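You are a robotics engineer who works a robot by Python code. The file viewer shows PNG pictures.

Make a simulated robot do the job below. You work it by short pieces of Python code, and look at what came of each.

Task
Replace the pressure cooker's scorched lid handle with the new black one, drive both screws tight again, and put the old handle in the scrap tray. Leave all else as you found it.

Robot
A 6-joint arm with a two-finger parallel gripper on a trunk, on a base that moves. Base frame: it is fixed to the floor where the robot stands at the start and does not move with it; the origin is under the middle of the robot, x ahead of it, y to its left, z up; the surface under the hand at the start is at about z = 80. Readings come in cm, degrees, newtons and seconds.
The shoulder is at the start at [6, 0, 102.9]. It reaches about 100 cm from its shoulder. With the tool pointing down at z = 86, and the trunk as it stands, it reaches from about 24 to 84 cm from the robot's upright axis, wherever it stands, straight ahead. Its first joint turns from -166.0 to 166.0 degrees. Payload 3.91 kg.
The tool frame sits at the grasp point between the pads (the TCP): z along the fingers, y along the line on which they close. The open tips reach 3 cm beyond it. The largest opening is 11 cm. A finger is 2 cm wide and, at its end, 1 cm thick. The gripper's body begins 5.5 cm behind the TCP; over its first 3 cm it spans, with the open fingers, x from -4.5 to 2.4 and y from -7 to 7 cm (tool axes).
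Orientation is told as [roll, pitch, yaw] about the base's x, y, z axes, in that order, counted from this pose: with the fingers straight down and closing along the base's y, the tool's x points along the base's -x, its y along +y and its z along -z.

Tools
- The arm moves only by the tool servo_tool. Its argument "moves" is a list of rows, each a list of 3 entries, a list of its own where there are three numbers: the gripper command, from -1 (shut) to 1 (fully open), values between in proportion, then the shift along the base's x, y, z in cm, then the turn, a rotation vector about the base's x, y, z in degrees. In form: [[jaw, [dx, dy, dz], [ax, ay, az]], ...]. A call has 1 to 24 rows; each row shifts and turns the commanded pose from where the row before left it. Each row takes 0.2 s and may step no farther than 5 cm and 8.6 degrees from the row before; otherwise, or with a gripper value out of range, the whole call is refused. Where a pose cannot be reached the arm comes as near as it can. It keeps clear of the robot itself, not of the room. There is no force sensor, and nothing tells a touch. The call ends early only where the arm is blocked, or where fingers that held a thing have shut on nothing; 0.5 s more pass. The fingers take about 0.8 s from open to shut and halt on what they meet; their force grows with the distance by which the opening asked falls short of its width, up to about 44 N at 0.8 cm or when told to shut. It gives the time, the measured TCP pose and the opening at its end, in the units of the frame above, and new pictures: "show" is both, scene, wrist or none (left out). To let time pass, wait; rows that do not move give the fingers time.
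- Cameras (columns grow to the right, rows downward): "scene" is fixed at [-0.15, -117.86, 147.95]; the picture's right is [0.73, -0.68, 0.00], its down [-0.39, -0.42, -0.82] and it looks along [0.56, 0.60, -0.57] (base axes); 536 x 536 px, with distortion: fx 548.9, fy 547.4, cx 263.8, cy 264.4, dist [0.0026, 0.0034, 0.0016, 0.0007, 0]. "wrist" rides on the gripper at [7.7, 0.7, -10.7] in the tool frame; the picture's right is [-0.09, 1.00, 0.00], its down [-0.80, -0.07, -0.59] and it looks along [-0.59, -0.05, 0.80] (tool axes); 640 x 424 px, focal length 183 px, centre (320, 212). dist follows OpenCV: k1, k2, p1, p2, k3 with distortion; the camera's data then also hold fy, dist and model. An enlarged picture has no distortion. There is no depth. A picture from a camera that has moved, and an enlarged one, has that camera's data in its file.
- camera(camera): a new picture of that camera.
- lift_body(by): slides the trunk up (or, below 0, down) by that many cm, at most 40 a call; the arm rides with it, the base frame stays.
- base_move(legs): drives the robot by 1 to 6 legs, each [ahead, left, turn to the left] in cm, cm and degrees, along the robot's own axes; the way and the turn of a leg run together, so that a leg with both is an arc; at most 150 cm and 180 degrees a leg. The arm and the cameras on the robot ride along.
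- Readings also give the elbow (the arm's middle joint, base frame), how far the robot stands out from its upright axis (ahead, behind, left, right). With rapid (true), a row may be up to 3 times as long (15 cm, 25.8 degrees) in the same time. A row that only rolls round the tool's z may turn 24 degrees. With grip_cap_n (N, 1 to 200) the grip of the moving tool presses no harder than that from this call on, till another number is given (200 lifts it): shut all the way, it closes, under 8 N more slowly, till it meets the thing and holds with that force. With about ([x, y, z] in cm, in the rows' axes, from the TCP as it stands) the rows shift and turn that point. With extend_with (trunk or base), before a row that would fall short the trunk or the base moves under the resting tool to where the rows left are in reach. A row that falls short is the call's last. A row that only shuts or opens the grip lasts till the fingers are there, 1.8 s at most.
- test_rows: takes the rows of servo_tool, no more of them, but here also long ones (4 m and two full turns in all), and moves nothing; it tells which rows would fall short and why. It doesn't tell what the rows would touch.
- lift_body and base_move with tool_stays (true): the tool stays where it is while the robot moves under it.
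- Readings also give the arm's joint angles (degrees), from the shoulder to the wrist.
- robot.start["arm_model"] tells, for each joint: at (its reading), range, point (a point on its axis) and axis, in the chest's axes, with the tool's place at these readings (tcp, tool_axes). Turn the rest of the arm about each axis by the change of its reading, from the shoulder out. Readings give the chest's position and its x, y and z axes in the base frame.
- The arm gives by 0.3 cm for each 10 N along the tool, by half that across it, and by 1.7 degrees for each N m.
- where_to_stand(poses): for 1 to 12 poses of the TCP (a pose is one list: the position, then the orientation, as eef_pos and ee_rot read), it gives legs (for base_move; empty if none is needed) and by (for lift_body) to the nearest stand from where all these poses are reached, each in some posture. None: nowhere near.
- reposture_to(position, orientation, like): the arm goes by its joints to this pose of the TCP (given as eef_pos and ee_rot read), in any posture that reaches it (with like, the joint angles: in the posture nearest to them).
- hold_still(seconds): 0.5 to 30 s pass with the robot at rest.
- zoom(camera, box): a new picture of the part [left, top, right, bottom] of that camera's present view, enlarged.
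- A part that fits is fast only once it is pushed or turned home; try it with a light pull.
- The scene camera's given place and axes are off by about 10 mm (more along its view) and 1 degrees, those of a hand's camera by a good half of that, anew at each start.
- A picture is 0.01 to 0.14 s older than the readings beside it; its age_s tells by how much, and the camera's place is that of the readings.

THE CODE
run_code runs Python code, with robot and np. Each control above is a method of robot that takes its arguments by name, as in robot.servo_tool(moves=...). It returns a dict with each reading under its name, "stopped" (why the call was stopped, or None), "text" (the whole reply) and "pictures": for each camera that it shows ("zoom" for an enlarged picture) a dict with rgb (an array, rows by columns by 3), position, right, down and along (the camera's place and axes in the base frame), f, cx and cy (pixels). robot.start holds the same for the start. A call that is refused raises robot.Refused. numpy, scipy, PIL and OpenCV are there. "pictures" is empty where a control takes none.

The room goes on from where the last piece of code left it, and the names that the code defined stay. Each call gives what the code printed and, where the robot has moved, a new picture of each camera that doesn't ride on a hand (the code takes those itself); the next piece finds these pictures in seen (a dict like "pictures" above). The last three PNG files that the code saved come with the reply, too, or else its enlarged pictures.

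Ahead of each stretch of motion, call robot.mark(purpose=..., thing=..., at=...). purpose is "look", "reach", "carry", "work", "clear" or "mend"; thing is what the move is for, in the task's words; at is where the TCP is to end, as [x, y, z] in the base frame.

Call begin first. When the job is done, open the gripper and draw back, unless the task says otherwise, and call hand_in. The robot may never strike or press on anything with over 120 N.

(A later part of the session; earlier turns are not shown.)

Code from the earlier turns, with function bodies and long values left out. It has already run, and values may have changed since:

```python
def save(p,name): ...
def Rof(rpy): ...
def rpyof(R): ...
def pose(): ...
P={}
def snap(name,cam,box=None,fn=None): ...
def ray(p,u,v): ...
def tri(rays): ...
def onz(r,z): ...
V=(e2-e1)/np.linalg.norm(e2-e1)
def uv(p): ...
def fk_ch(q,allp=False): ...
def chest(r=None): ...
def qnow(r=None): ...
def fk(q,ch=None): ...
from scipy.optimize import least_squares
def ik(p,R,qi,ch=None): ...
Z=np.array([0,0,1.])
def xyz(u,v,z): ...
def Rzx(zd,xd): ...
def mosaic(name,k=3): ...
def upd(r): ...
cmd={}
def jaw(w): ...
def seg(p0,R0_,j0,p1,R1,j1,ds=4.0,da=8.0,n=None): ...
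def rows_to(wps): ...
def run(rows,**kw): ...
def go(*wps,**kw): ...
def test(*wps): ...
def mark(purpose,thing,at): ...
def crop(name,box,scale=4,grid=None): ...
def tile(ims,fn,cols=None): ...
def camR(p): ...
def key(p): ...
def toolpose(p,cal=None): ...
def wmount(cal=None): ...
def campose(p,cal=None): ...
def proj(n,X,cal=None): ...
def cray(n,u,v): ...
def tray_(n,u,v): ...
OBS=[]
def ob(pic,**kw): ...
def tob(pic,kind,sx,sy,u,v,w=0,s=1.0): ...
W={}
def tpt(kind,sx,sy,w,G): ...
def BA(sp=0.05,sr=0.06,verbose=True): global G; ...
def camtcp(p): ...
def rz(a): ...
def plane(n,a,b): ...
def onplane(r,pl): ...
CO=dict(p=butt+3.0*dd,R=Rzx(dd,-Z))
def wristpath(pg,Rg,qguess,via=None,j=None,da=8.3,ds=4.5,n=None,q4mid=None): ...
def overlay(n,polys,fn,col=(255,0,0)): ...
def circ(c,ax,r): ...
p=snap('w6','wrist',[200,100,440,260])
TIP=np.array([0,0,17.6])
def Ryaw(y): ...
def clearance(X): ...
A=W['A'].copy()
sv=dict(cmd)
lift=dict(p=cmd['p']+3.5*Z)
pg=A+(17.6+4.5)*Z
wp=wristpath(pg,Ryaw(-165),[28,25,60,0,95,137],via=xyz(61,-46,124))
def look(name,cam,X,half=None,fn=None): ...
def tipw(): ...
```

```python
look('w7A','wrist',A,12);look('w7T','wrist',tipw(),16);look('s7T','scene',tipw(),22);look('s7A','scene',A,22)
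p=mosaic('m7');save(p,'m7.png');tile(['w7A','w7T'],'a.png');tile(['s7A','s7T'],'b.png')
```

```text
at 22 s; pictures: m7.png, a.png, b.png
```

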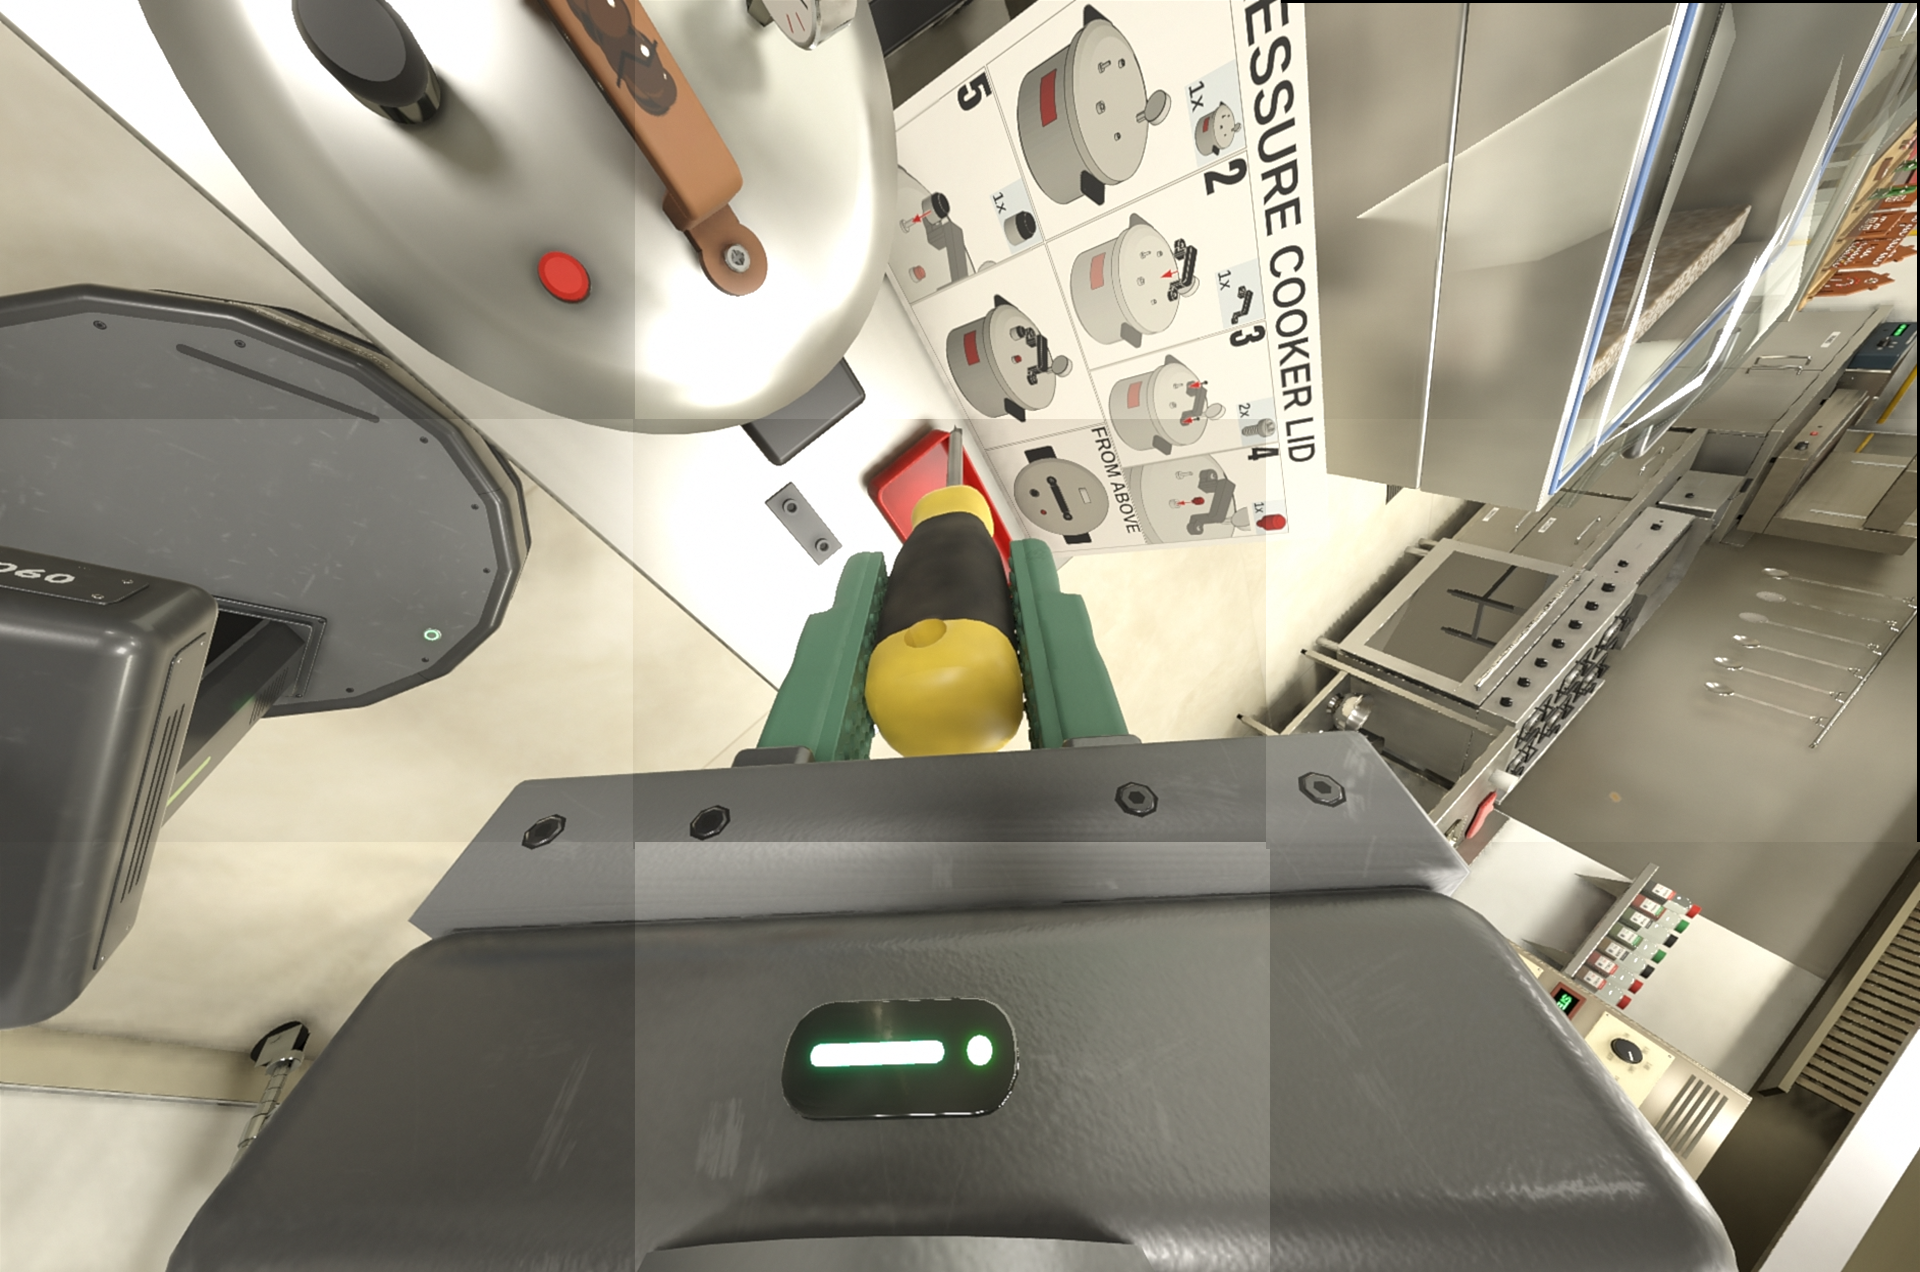

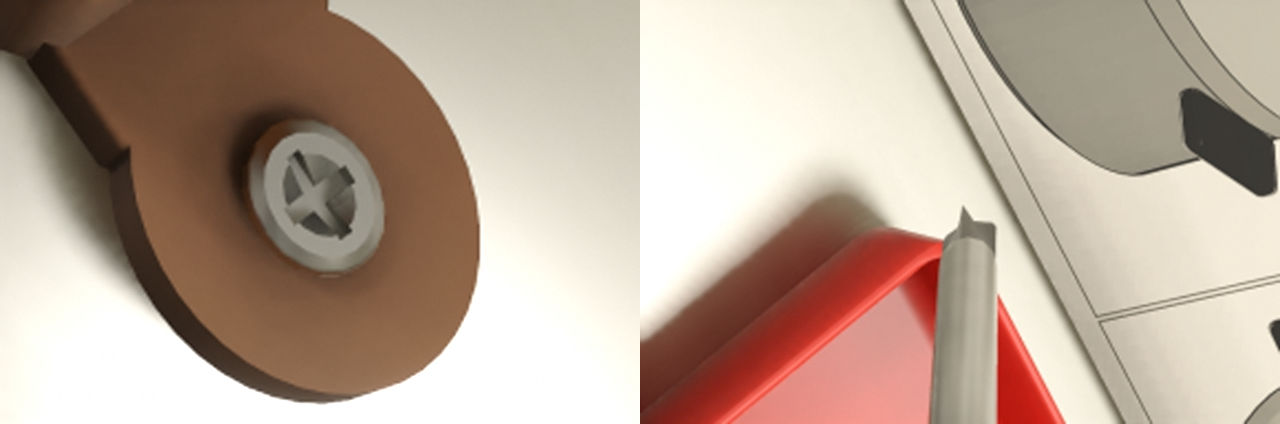

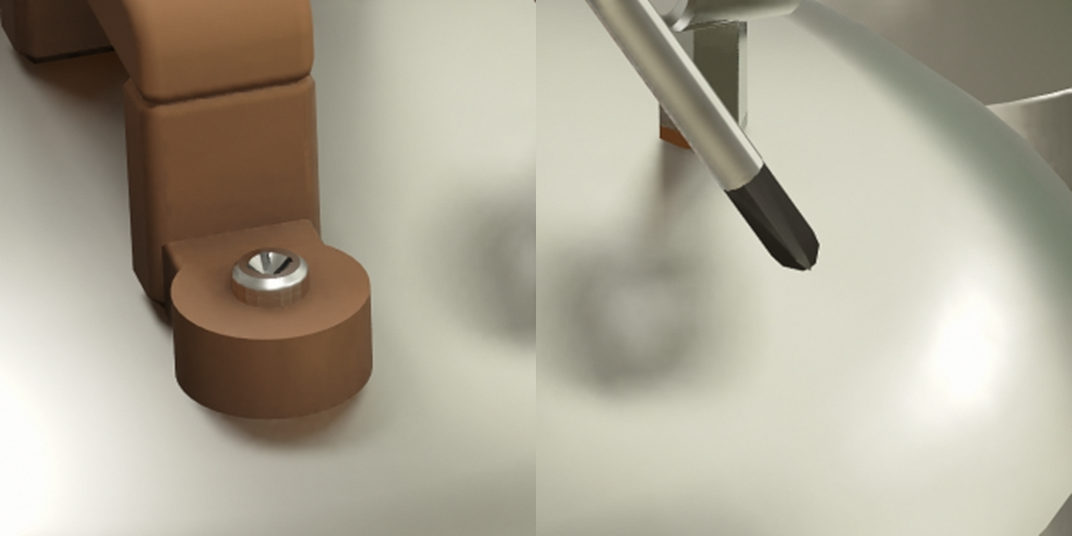

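```python
OBS[:]=[o for o in OBS if not(o[1]=='A' and o[0] in('s0_h','w0_lid')) and not(o[0]=='m1' and o[1]=='red')]
ob('w7A',A=(319.5,193.5,2));ob('s7A',A=(270.5,264,1.5));ob('w0_sa',A=(271,217,2));ob('w7',red=(139,236));ob('m7',h2=(790.5,506),h1=(822.5,545.5),shred=(1043.5,512),shblk=(1034.5,492.5))
BA(sp=0.1,sr=0.08)
A=W['A'].copy()
def crossang(n,ends,z):
    X=np.array([onz(cray(n,*e),z) for e in ends]);c=X.mean(0);a=np.arctan2(*(X-c)[:,1::-1].T);print('cross r',np.linalg.norm(X-c,axis=1),np.degrees(a));return np.degrees(np.angle(np.exp(4j*a).mean()))/4
print(crossang('w7A',[(295,152),(351,175),(345,236),(288,212)],A[2]))
t1=tri([tray_('w7T',331.5,224),tray_('s7T',271,268)]);print('tip',t1)
t2=tri([tray_('w7T',331.5,224),tray_('s6_tip',267,250)]);print('tip',t2)
print('junction',tri([tray_('w7T',330.5,260),tray_('s7T',208,176)]),tri([tray_('w7T',330.5,260),tray_('s6_tip',130,228)]))
for z in(17.3,):print([onz(tray_('w7T',*e),z) for e in[(323,205),(355,223),(331.5,230)]])
print('collar',onz(tray_('m7',952,522),5.8),'butt',onz(tray_('m7',944,688),-2.0),'hole',onz(tray_('m7',925,633),-1.5))
print('head dia',np.linalg.norm(onz(cray('s7A',232,277),A[2]-.15)-onz(cray('s7A',309,275),A[2]-.15)),'foot dia',np.linalg.norm(onz(cray('s7A',172,290),A[2]-.4)-onz(cray('s7A',371,288),A[2]-.4)))
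print([proj('s7A',A-h*Z) for h in(0,.4,1.6)])
```

```text
rms 0.5198090935019779 w [ 0.01  0.24  0.32 -0.12  0.02 -0.06] +- [0.04 0.02 0.09 0.06 0.09 0.11] 
s [ 1.19 -0.53 -0.09  0.74  1.12 -0.64] +- [0.16 0.16 0.19 0.1  0.09 0.1 ] 
G [ 2.35  2.53  4.6  -6.49  0.95  0.12  2.96]
h1 [ 41.43 -75.27  81.22] [ 70.82 -48.64  81.22] [0.06 0.06 0.11]
h2 [ 43.61 -70.97  81.21] [ 70.84 -43.81  81.21] [0.06 0.06 0.11]
sdtip [ 24.16 -89.81  80.58] [ 61.92 -69.38  80.58] [0.1  0.18 0.24]
sdhole [ 33.04 -73.07  83.08] [ 62.34 -50.44  83.08] [0.06 0.06 0.12]
red [ 50.18 -52.54 100.97] [ 68.43 -24.4  100.97] [0.07 0.06 0.1 ]
wt [ 53.2  -46.49 102.54] [ 68.42 -17.64 102.54] [0.09 0.08 0.12]
mat1 [ 53.21 -24.86  80.57] [58.71  1.69 80.57] [0.16 0.18 0.27]
mat2 [65.68 -0.06 80.3 ] [58.7  29.45 80.3 ] [0.29 0.39 0.37]
shred [ 54.85 -95.62  83.84] [ 91.96 -60.79  83.84] [0.13 0.17 0.18]
shblk [ 56.  -93.1  83.9] [ 91.85 -58.02  83.9 ] [0.13 0.16 0.17]
A [ 54.71 -57.84 100.68] [ 74.86 -27.1  100.68] [0.07 0.06 0.1 ]
[ 28.45 -72.99  84.79  -1.4  -86.7  -52.1 ] [-0.02 -0.09 -0.08  0.   -0.01  0.  ]
[ 29.94 -75.18  89.16   0.2    0.1  -51.6 ] [ 0.01 -0.05  0.02 -0.01  0.    0.  ]
[  31.56  -75.67   92.83    0.      0.   -116.8 ] [ 0.    0.11  0.11 -0.01 -0.04 -0.07]
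[ 39.2  -42.16 117.73   0.1    0.    -7.  ] [-0.04  0.02  0.02 -0.06 -0.08  0.02]
[ 44.81 -69.29 117.81   0.     0.    -6.8 ] [ 0.06  0.02 -0.    0.06  0.08  0.02]
[  46.12  -62.22  121.41   30.9     4.6  -139.4 ] [-0.01 -0.01 -0.07  0.03  0.02 -0.01]
big ('m1', 'f', -1, -1, 11, 763, 615, 1.5) [0.57 2.45]
cross r [0.32 0.32 0.33 0.32] [  59.82  -29.89 -120.04  148.82]
-30.322715113255583
tip (array([-0.07,  0.12, 17.52]), [0.05, 0.05])
tip (array([-0.07,  0.17, 17.56]), [0.01, 0.01])
junction (array([-0.02,  0.12, 16.  ]), [0.04, 0.04]) (array([ 0.  ,  0.18, 15.95]), [0.02, 0.02])
[array([ 0.22,  0.09, 17.3 ]), array([-0.  ,  0.43, 17.3 ]), array([-0.05,  0.16, 17.3 ])]
collar [0.35 0.09 5.8 ] butt [ 0.25 -0.01 -2.  ] hole [ 1.31 -0.3  -1.5 ]
head dia 1.079303790771686 foot dia 2.7971235390615945
[array([270.39, 264.2 ]), array([271.39, 288.88]), array([274.37, 362.19])]
at 22 s; pictures: none, as the robot has not moved
```

```python
TIP=np.array([-0.07,0.15,17.55]);OFF=np.array([0.02,0.12,0.10])
def attip(X,yaw,**k):
    R=Ryaw(yaw);return dict(p=np.array(X)-R@TIP-OFF,R=R,**k)
go(attip(A+3.0*Z-0.5*V,-132.3),attip(A+1.0*Z,-132.3,ds=1.1))
def pair(tag,X,hw=16,hs=22):
    look('w'+tag,'wrist',X,hw);look('s'+tag,'scene',X,hs)
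    import os
    for f in('w'+tag,'s'+tag):os.remove(f+'.png')
    tile(['w'+tag,'s'+tag],'pair'+tag+'.png')
    print('camtcp-cmd',camtcp(P['w'+tag])[0]-cmd['p'])
pair('8',A+0.5*Z)
```

```text
t 24.1 pos [54.61, -57.66, 119.35] uv [ 74.69 -26.98 119.35] rot [-0.1, 0.1, -132.3] w 3.28 q [ 28.1  28.2  59.2   0.1  92.6 104.5]  
   meas-cmd [-0.02  0.15  0.22] [0.14 0.01 0.  ]
camtcp-cmd [0.05 0.33 0.14]
at 24 s; pictures: scene, pair8.png
```

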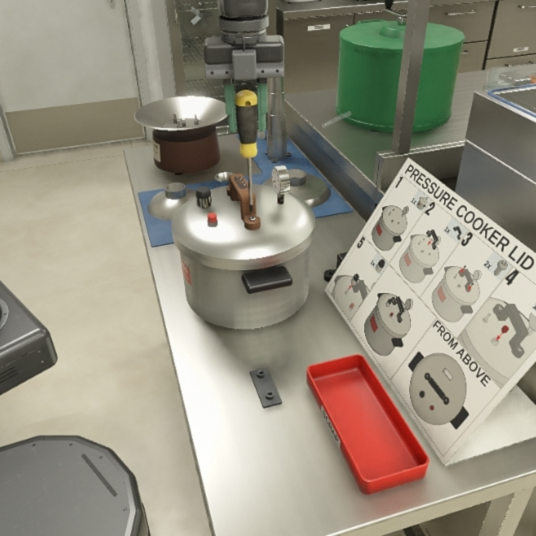

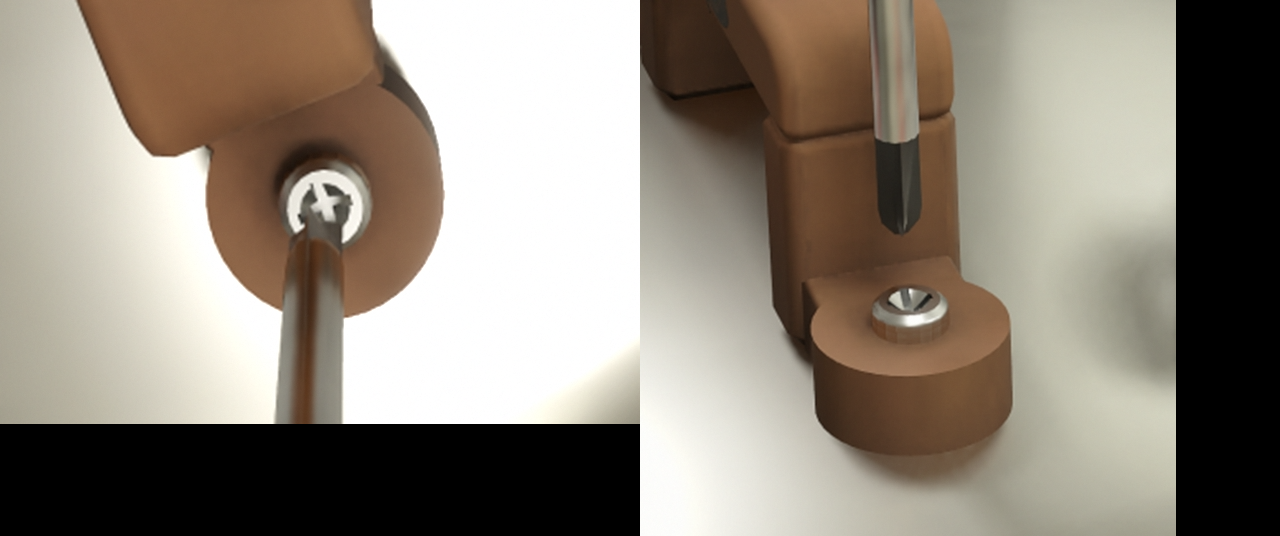

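```python
def conv(n1,uv_,n2):
    a,b=P[n1],P[n2];return np.array([(uv_[0]-a['cx'])/a['f']*b['f']+b['cx'],(uv_[1]-a['cy'])/a['f']*b['f']+b['cy']])
TIPPIX=('w7T',(331.5,224))
def rel(tag,X,ws,ss=None,st=None,wt=None,dz=None):
    wt=conv(*TIPPIX,'w'+tag) if wt is None else np.array(wt)
    def f(d):
        r=list((proj('w'+tag,X+d)-proj('w'+tag,X))-(wt-np.array(ws)))
        if st is not None:r+=list((proj('s'+tag,X+d)-proj('s'+tag,X))-(np.array(st)-(np.array(ss) if ss is not None else proj('s'+tag,X))))
        if dz is not None:r.append((d[2]-dz)*200)
        return r
    s=least_squares(f,np.zeros(3));print('wt',wt,'tip-target',s.x,'res',s.fun);return s.x
d=rel('8',A,(325,208),(269.5,301),(262,235))
print(crossang('w8',[(317,183),(351,199),(333,233),(299,217)],A[2]))
```

```text
wt [318.2 224. ] tip-target [0.02 0.12 1.  ] res [-0.12  0.01  0.15 -0.  ]
cross r [0.3  0.32 0.3  0.32] [  60.88  -28.59 -118.99  151.1 ]
-28.8995396602051
at 24 s; pictures: none, as the robot has not moved
```

```python
mark('work','near screw',A+17.2*Z)
pA0=cmd['p']-d   # commanded TCP with the tip level with the head's top
go(dict(p=pA0+0.3*Z),dict(p=pA0-0.45*Z,ds=0.4))
pair('9',A+0.5*Z)
```

```text
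t 25.0 pos [54.64, -57.68, 117.96] uv [ 74.73 -26.99 117.96] rot [-0.1, 0.2, -132.3] w 3.28 q [ 28.4  28.6  60.8   0.2  90.7 104.2]  
   meas-cmd [0.03 0.25 0.29] [ 0.22 -0.06  0.  ]
camtcp-cmd [0.09 0.19 0.17]
at 25 s; pictures: scene, pair9.png
```

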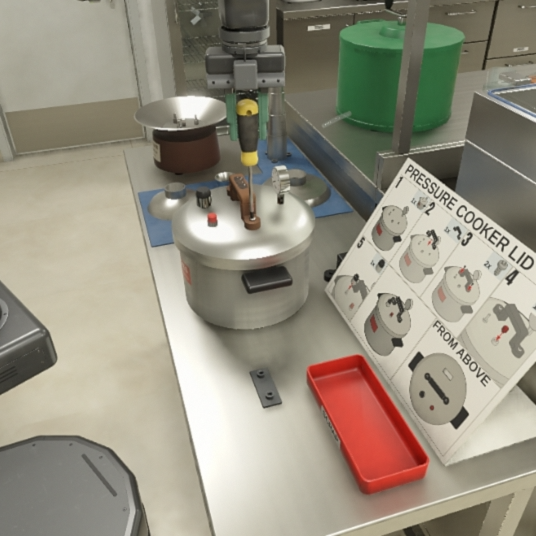

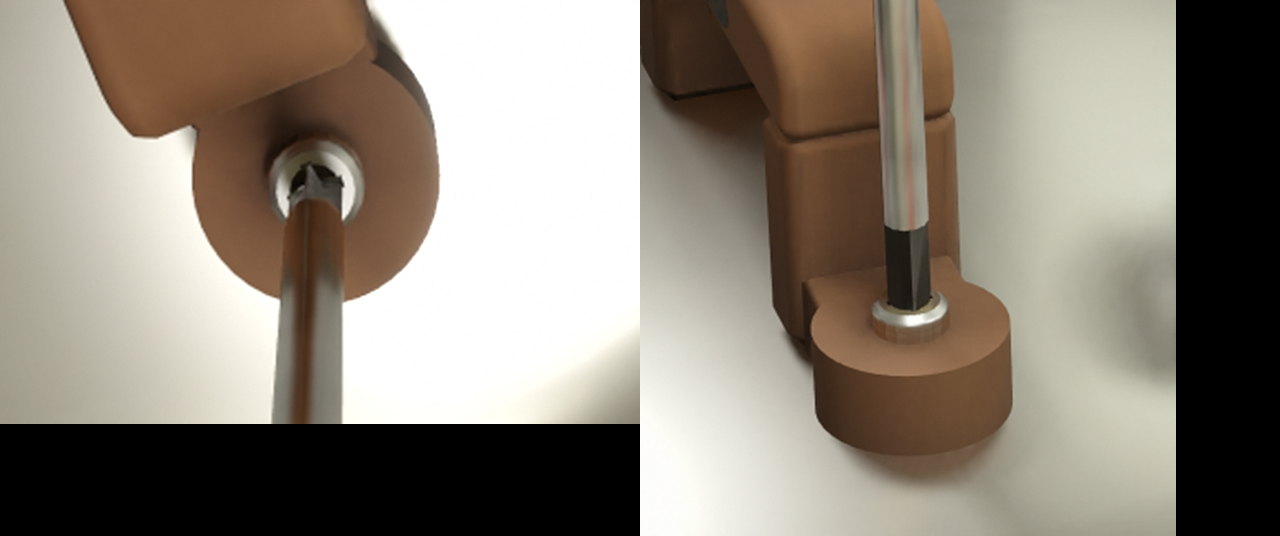

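```python
def turn_wps(deg,step=8.0,dz=0.0,p=None,R=None,tip=None):
    p=cmd['p'] if p is None else p;R=cmd['R'] if R is None else R;tip=TIP if tip is None else tip
    n=int(np.ceil(abs(deg)/step-1e-6));c=p+R@tip;out=[]
    for i in range(1,n+1):
        Ri=rz(deg*i/n)@R;out.append(dict(p=c+dz*i/n*Z-Ri@tip,R=Ri,n=1))
    return out
go(dict(p=pA0-0.8*Z),*turn_wps(45,7.5,p=pA0-0.8*Z))
pair('10',A+0.5*Z)
```

```text
t 26.7 pos [54.44, -58.07, 118.04] uv [ 74.72 -27.43 118.04] rot [0.4, 0.4, -87.2] w 3.28 q [28.7 28.5 60.8  0.5 90.6 58.7]  
   meas-cmd [-0.08 -0.05  0.72] [ 0.42 -0.38  0.1 ]
camtcp-cmd [-0.07  0.14  0.46]
at 27 s; pictures: scene, pair10.png
```

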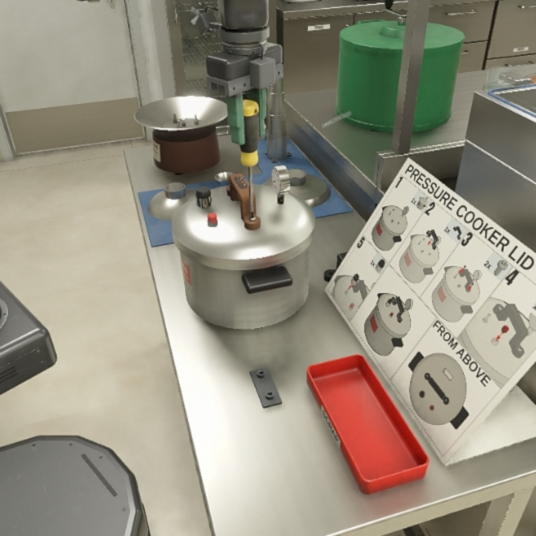

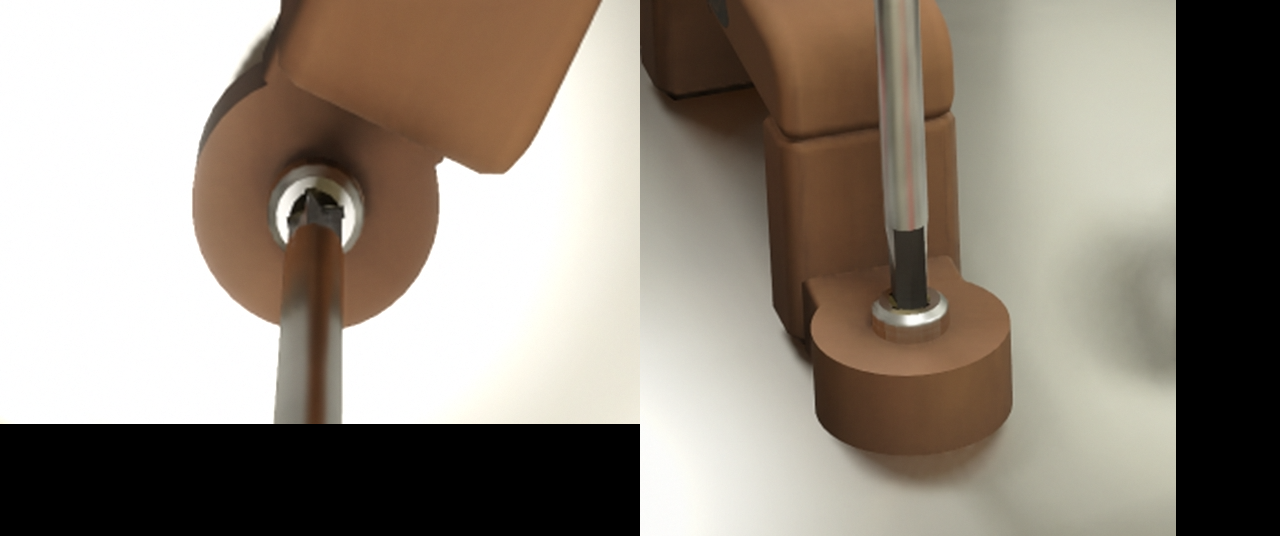

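```python
go(*turn_wps(225,18.75,dz=0.1),rapid=True)
pair('11',A+0.5*Z)
```

```text
t 29.5 pos [54.76, -57.75, 118.02] uv [ 74.87 -27.   118.02] rot [-0.1, 0.0, 137.7] w 3.27 q [  28.3   28.8   60.3    0.1   90.8 -165.7]  
   meas-cmd [-0.06  0.26  0.6 ] [ 0.07 -0.07 -0.  ]
camtcp-cmd [0.05 0.36 0.54]
at 29 s; pictures: scene, pair11.png
```

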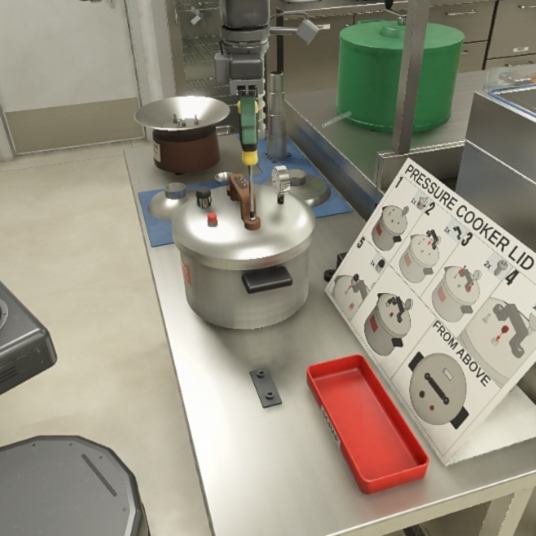

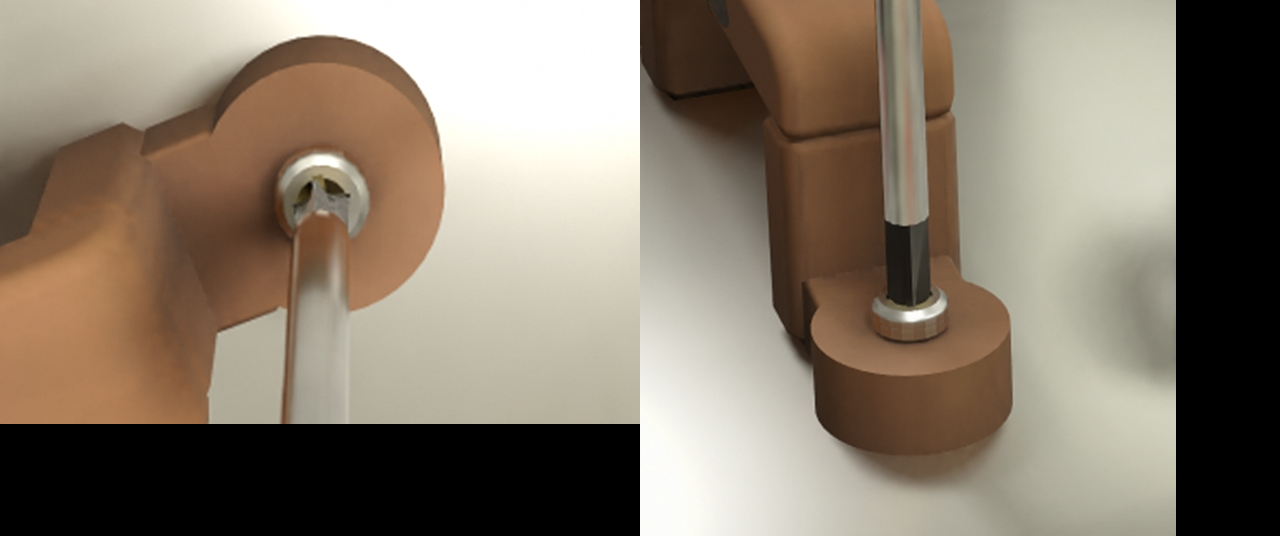

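```python
cA=pA0+Ryaw(-132.3)@TIP   # commanded tip place at the head's top when tight
def at(c,yaw,**k):
    R=Ryaw(yaw);return dict(p=np.array(c)-R@TIP,R=R,**k)
def sweep(c0,c1,y0,y1,step=22.6):
    n=int(np.ceil(abs(y1-y0)/step));return [at(c0+(c1-c0)*i/n,y0+(y1-y0)*i/n,n=1) for i in range(1,n+1)]
h=0.075
c=cA+(h+0.45)*Z
go(at(c,137.7,n=2),*sweep(c,c,137.7,-134.3,23),rapid=True)
pair('12',A+0.5*Z)
```

```text
t 32.9 pos [54.72, -57.78, 118.71] uv [ 74.84 -27.04 118.71] rot [-0.1, -0.2, -134.4] w 3.27 q [ 28.2  28.5  59.7  -0.1  91.9 106.3]  
   meas-cmd [0.11 0.14 0.06] [-0.07  0.21 -0.1 ]
camtcp-cmd [ 0.11  0.25 -0.09]
at 33 s; pictures: scene, pair12.png
```

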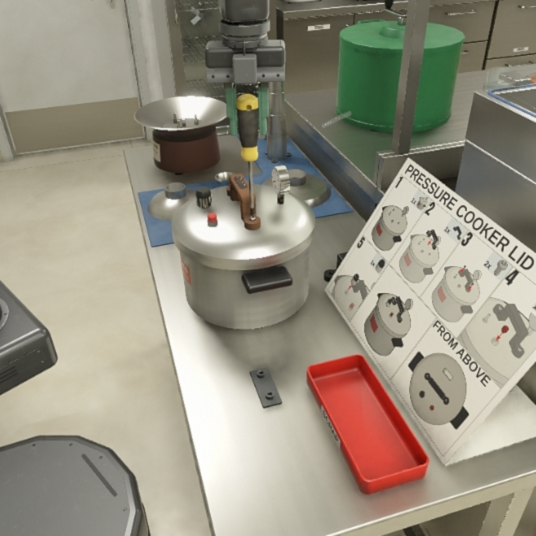

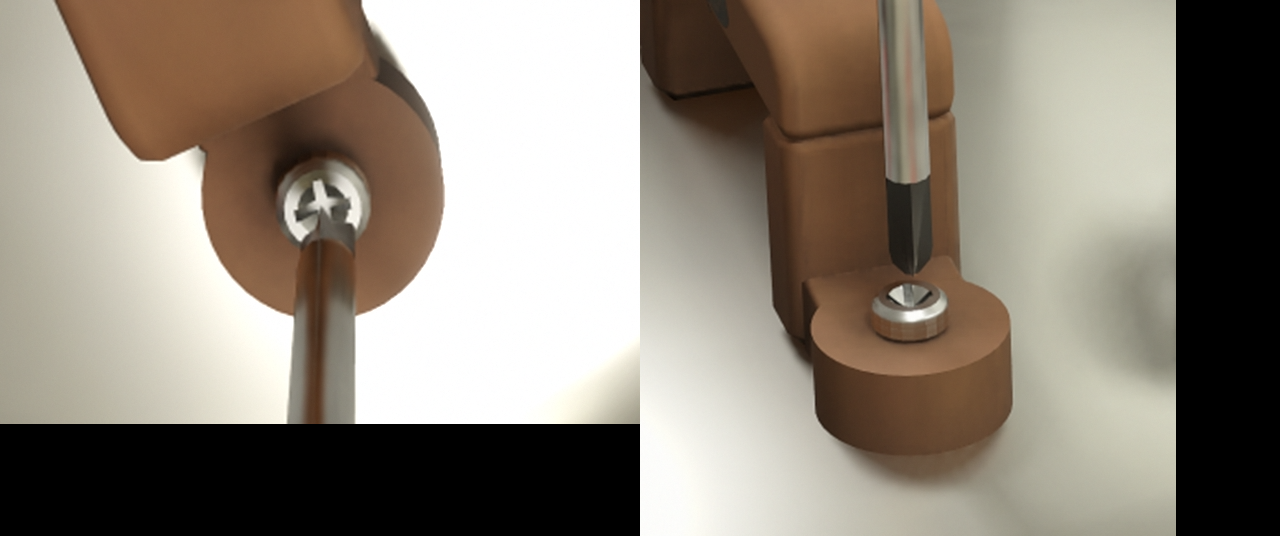

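```python
d=rel('12',A+h*Z,(323,207),(269.5,297),(272,276))
print(crossang('w12',[(318,180),(351,201),(295,215),(328,234)],A[2]+h))
def stroke(c0,h,y0,y1,pre=0.35,pitch=0.1,step=19.5):
    dh=(y1-y0)/360*pitch;cs=c0+(h-0.4-pre)*Z
    return [at(c0+(h-0.3)*Z,y0,n=2),at(cs,y0,n=1)]+sweep(cs,cs+dh*Z,y0,y1,step)+[dict(n=1)],h+dh
def back(c0,h,y1,y0,up=0.5):
    c=c0+(h+up)*Z;return [at(c,y1,n=2),dict(n=1)]+sweep(c,c,y1,y0,23)
wp,h=stroke(cA,h,-134.3,139.7)
go(*wp,rapid=True);pair('13',A+0.5*Z)
go(at(cA+(h+0.5)*Z,139.7,n=2));pair('14',A+0.5*Z)
```

```text
wt [331.5 224. ] tip-target [-0.01 -0.11  0.39] res [-1.39  0.16  1.73  0.01]
cross r [0.31 0.33 0.33 0.3 ] [  50.91  -36.53  145.   -128.6 ]
-37.30450704923841
t 36.9 pos [54.82, -57.86, 118.01] uv [ 74.97 -27.07 118.01] rot [-0.1, -0.1, 139.6] w 3.27 q [  28.3   28.8   60.2    0.1   91.  -167.8]  
   meas-cmd [-0.    0.15  0.49] [ 0.14  0.01 -0.1 ]
camtcp-cmd [0.11 0.24 0.57]
t 37.7 pos [54.92, -57.9, 118.92] uv [ 75.08 -27.06 118.92] rot [0.2, -0.2, 139.6] w 3.27 q [  28.2   28.8   58.9   -0.2   92.5 -167.6]  
   meas-cmd [0.1  0.11 0.15] [-0.02  0.28 -0.1 ]
camtcp-cmd [0.27 0.2  0.16]
at 38 s; pictures: scene, pair13.png, pair14.png
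```

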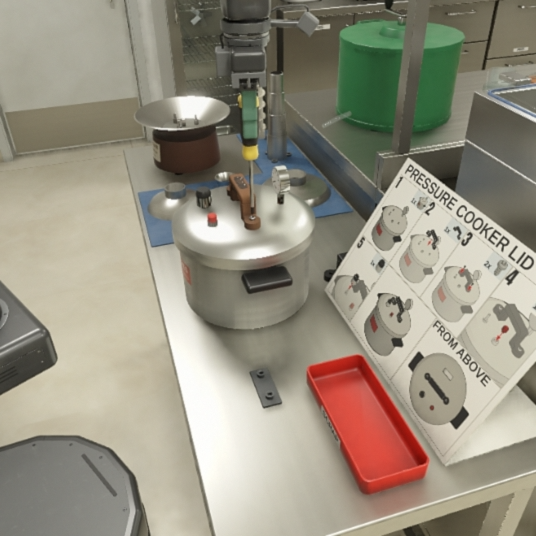

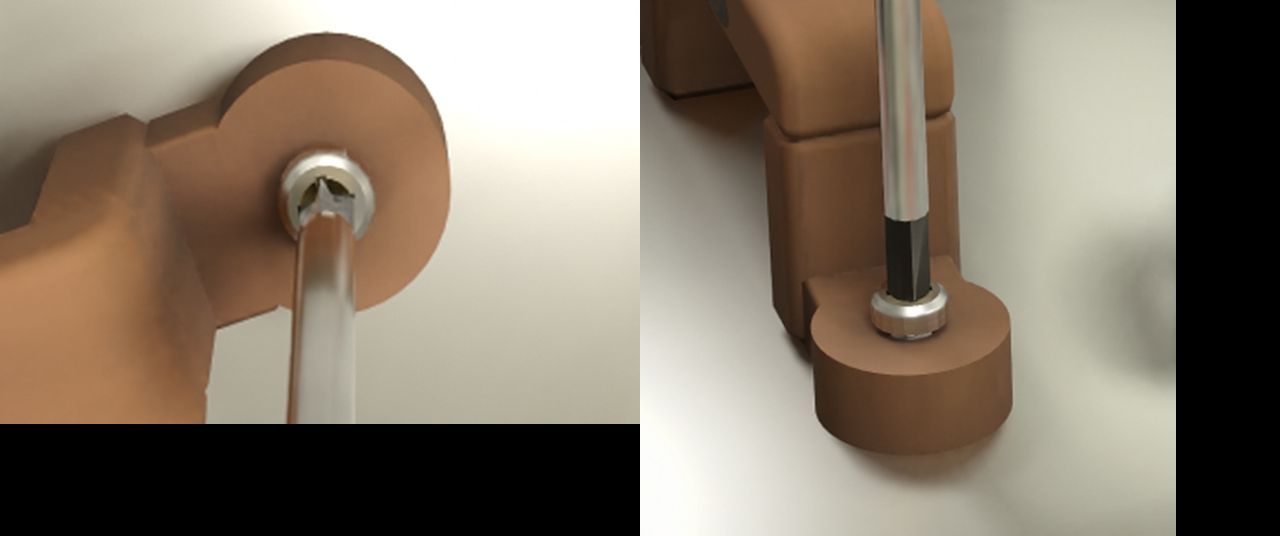

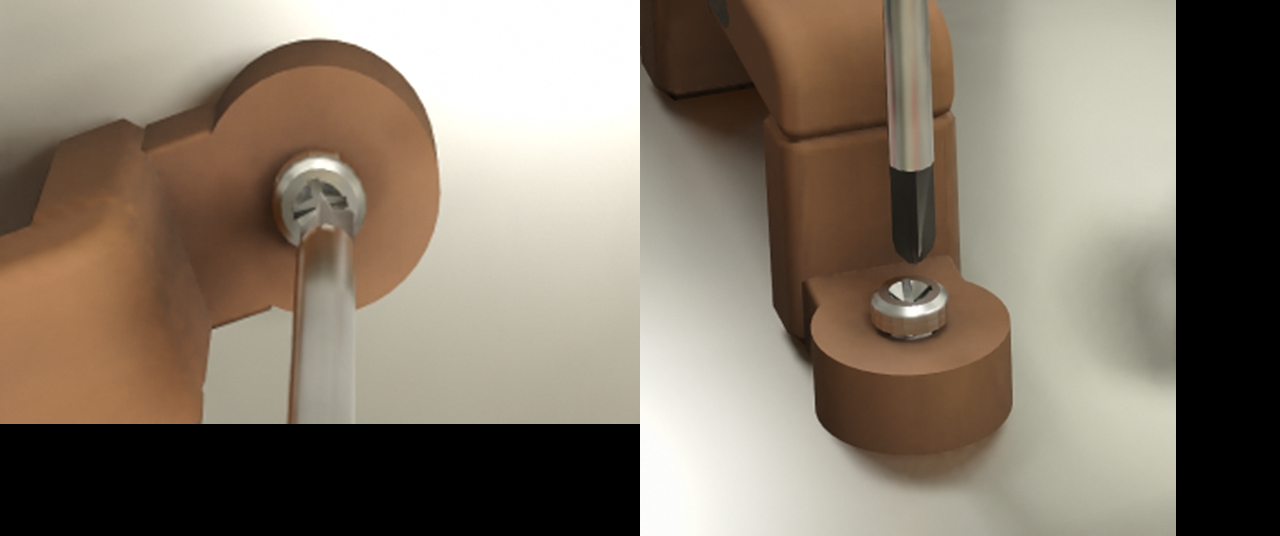

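```python
def cyc(c0,h,y0,y1,tag,X,yfrom=None):
    yfrom=y1 if yfrom is None else yfrom
    c=c0+(h+0.5)*Z
    go(*sweep(c,c,yfrom,y0,23.5),rapid=True)
    wp,h=stroke(c0,h,y0,y1,step=20)
    go(*wp,rapid=True);pair(tag+'a',X+0.5*Z)
    go(at(c0+(h+0.5)*Z,y1,n=2));pair(tag+'b',X+0.5*Z)
    return h
cA=cA+np.array([-0.02,0.05,0])
h=cyc(cA,h,-137.3,139.7,'15',A)
```

```text
t 40.6 pos [54.66, -57.72, 118.81] uv [ 74.76 -27.01 118.81] rot [-0.2, 0.1, -137.2] w 3.27 q [ 28.3  28.5  59.3   0.   92.3 109. ]  
   meas-cmd [0.06 0.15 0.04] [0.21 0.06 0.1 ]
t 44.4 pos [54.7, -57.9, 118.06] uv [ 74.88 -27.16 118.06] rot [-0.4, -0.1, 140.0] w 3.27 q [  28.4   28.8   60.1    0.3   91.2 -168.2]  
   meas-cmd [-0.1   0.06  0.46] [ 0.37 -0.18  0.3 ]
camtcp-cmd [-0.05  0.23  0.5 ]
t 45.1 pos [54.89, -57.83, 119.03] uv [ 75.02 -27.01 119.03] rot [-0.3, -0.2, 140.1] w 3.27 q [  28.4   28.7   58.8    0.2   92.6 -168.2]  
   meas-cmd [0.09 0.13 0.18] [ 0.36 -0.04  0.4 ]
camtcp-cmd [0.1  0.16 0.05]
at 45 s; pictures: scene, pair15a.png, pair15b.png
```

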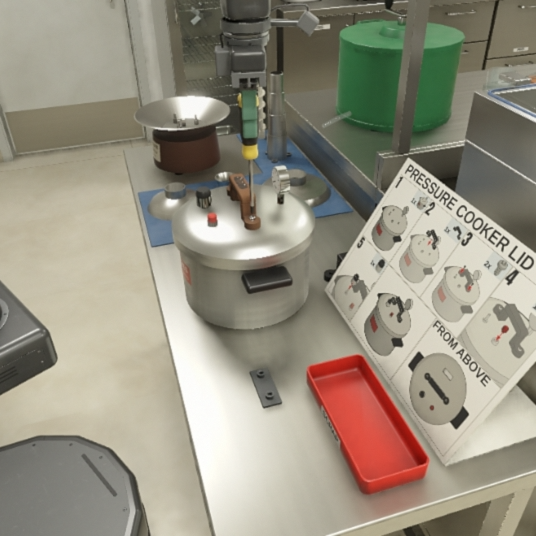

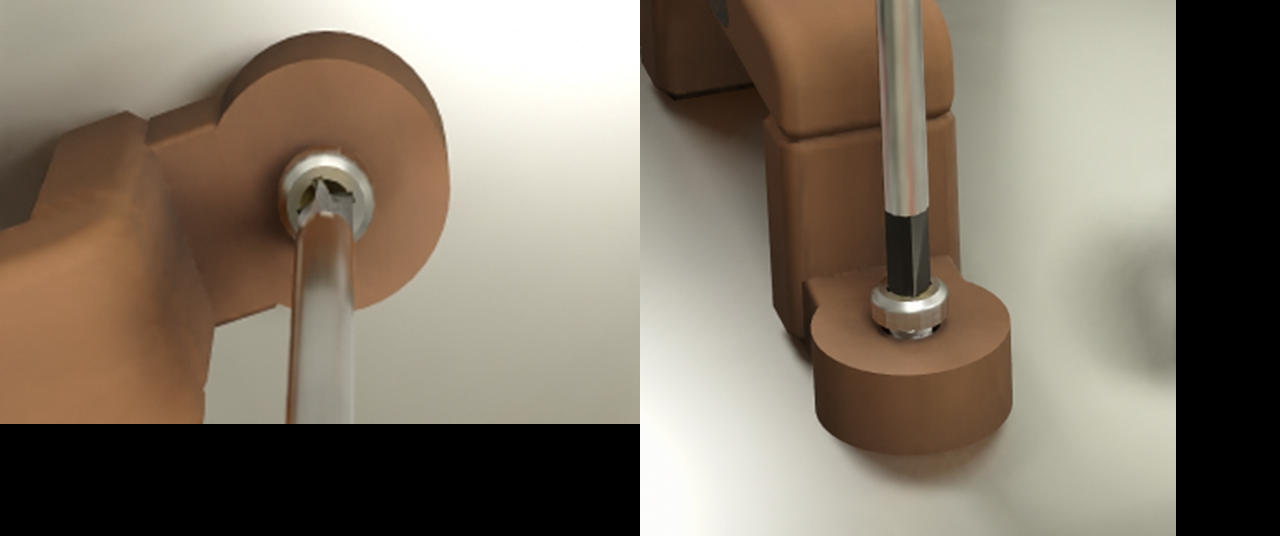

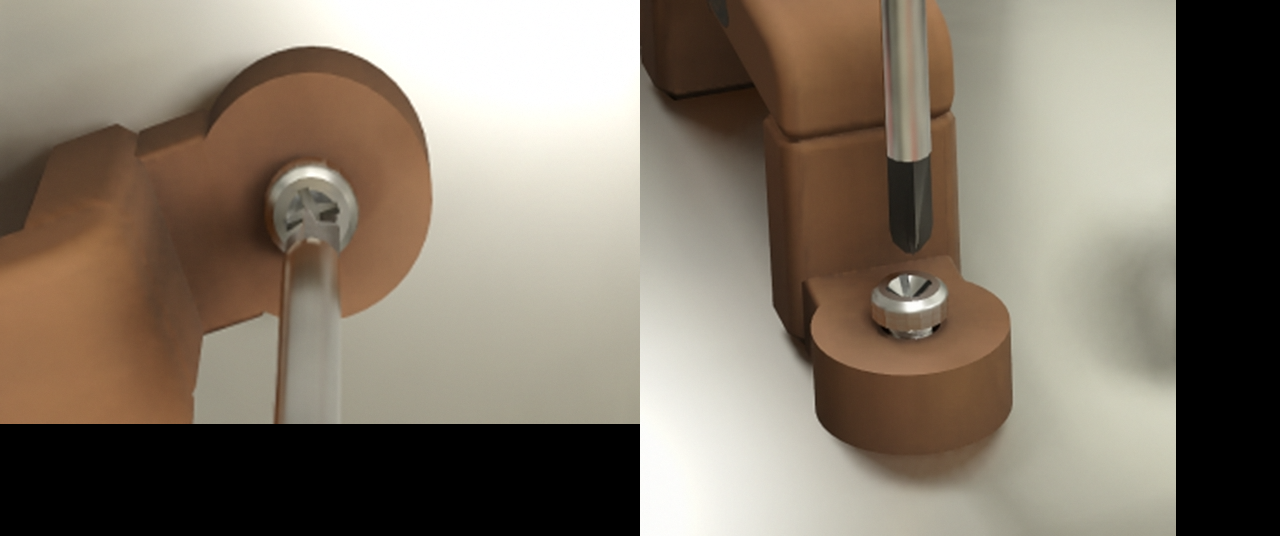

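```python
def crossang2(n,c,ends,z):
    C=onz(cray(n,*c),z);X=np.array([onz(cray(n,*e),z) for e in ends]);a=np.arctan2(*(X-C)[:,1::-1].T);r=np.degrees(np.angle(np.exp(4j*a).mean()))/4;print('cross',np.degrees(a),r);return r
WING=12.0
def yaw_for(ca,near): 
    y=ca-WING;return y+90*np.round((near-y)/90)
ca=crossang2('w15b',(312.5,213),[(305,188),(340,203),(286,222)],A[2]+h)
y0=yaw_for(ca,-140);print(y0)
h=cyc(cA,h,y0,139.7,'16',A)
```

```text
cross [ -27.93 -115.41   63.4 ] -26.646039750353527
-128.6460397503535
t 47.9 pos [54.64, -57.65, 119.05] uv [ 74.71 -26.96 119.05] rot [-0.1, 0.0, -128.4] w 3.27 q [ 28.2  28.4  59.2   0.   92.5 100.2]  
   meas-cmd [0.06 0.23 0.2 ] [0.06 0.08 0.25]
t 51.9 pos [54.91, -57.81, 118.21] uv [ 75.03 -26.98 118.21] rot [-0.2, 0.1, 139.7] w 3.27 q [  28.3   28.7   60.1    0.1   91.1 -167.9]  
   meas-cmd [0.11 0.15 0.54] [ 0.09 -0.21  0.  ]
camtcp-cmd [0.08 0.22 0.48]
t 52.7 pos [54.85, -57.85, 119.1] uv [ 74.99 -27.05 119.1 ] rot [-0.1, 0.1, 139.7] w 3.27 q [  28.3   28.6   58.8    0.    92.5 -167.9]  
   meas-cmd [0.05 0.11 0.18] [ 0.01 -0.14  0.  ]
camtcp-cmd [0.08 0.18 0.09]
at 53 s; pictures: scene, pair16a.png, pair16b.png
```

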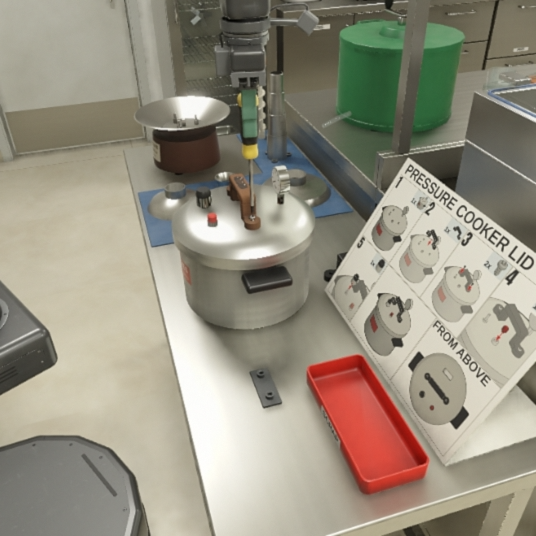

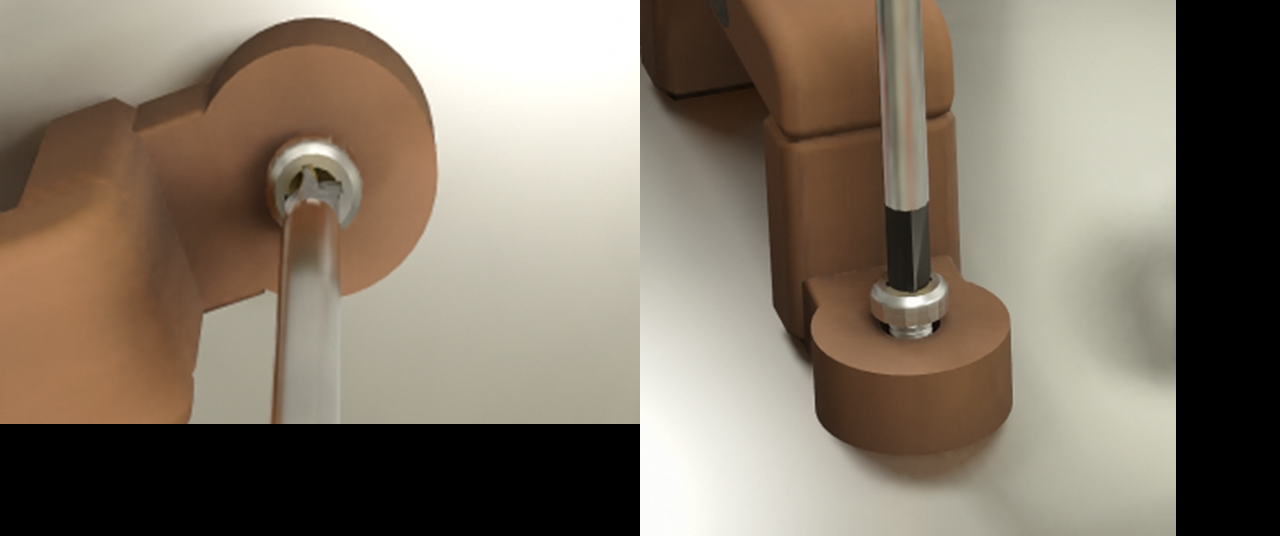

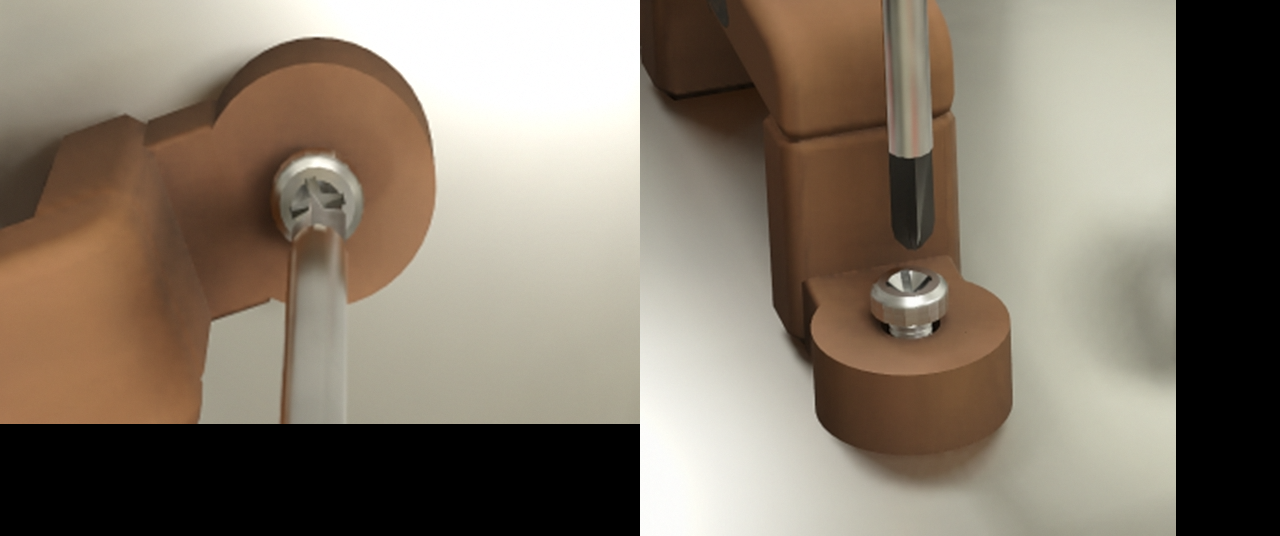

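```python
ca=crossang2('w16b',(317.5,203),[(311,178),(345,195),(290,211)],A[2]+h)
y0=yaw_for(ca,-140);print(y0)
h=cyc(cA,h,y0,139.7,'17',A)
```

```text
cross [ -30.53 -119.52   60.48] -29.859555586290725
-131.85955558629072
t 55.6 pos [54.72, -57.78, 119.28] uv [ 74.84 -27.04 119.28] rot [0.2, 0.0, -131.7] w 3.27 q [ 28.3  28.2  59.1  -0.1  92.4 103.6]  
   meas-cmd [0.14 0.1  0.36] [-0.13 -0.15  0.16]
t 59.3 pos [54.9, -57.8, 118.29] uv [ 75.01 -26.98 118.29] rot [-0.1, -0.1, 139.8] w 3.27 q [  28.3   28.8   59.8    0.1   91.4 -168. ]  
   meas-cmd [0.1  0.16 0.54] [0.14 0.01 0.1 ]
camtcp-cmd [0.09 0.22 0.51]
t 60.1 pos [54.81, -57.92, 119.34] uv [ 74.99 -27.13 119.34] rot [0.0, 0.1, 139.9] w 3.27 q [  28.3   28.5   58.5   -0.1   92.7 -167.9]  
   meas-cmd [0.01 0.04 0.34] [-0.06 -0.08  0.2 ]
camtcp-cmd [0.21 0.14 0.35]
at 60 s; pictures: scene, pair17a.png, pair17b.png
```

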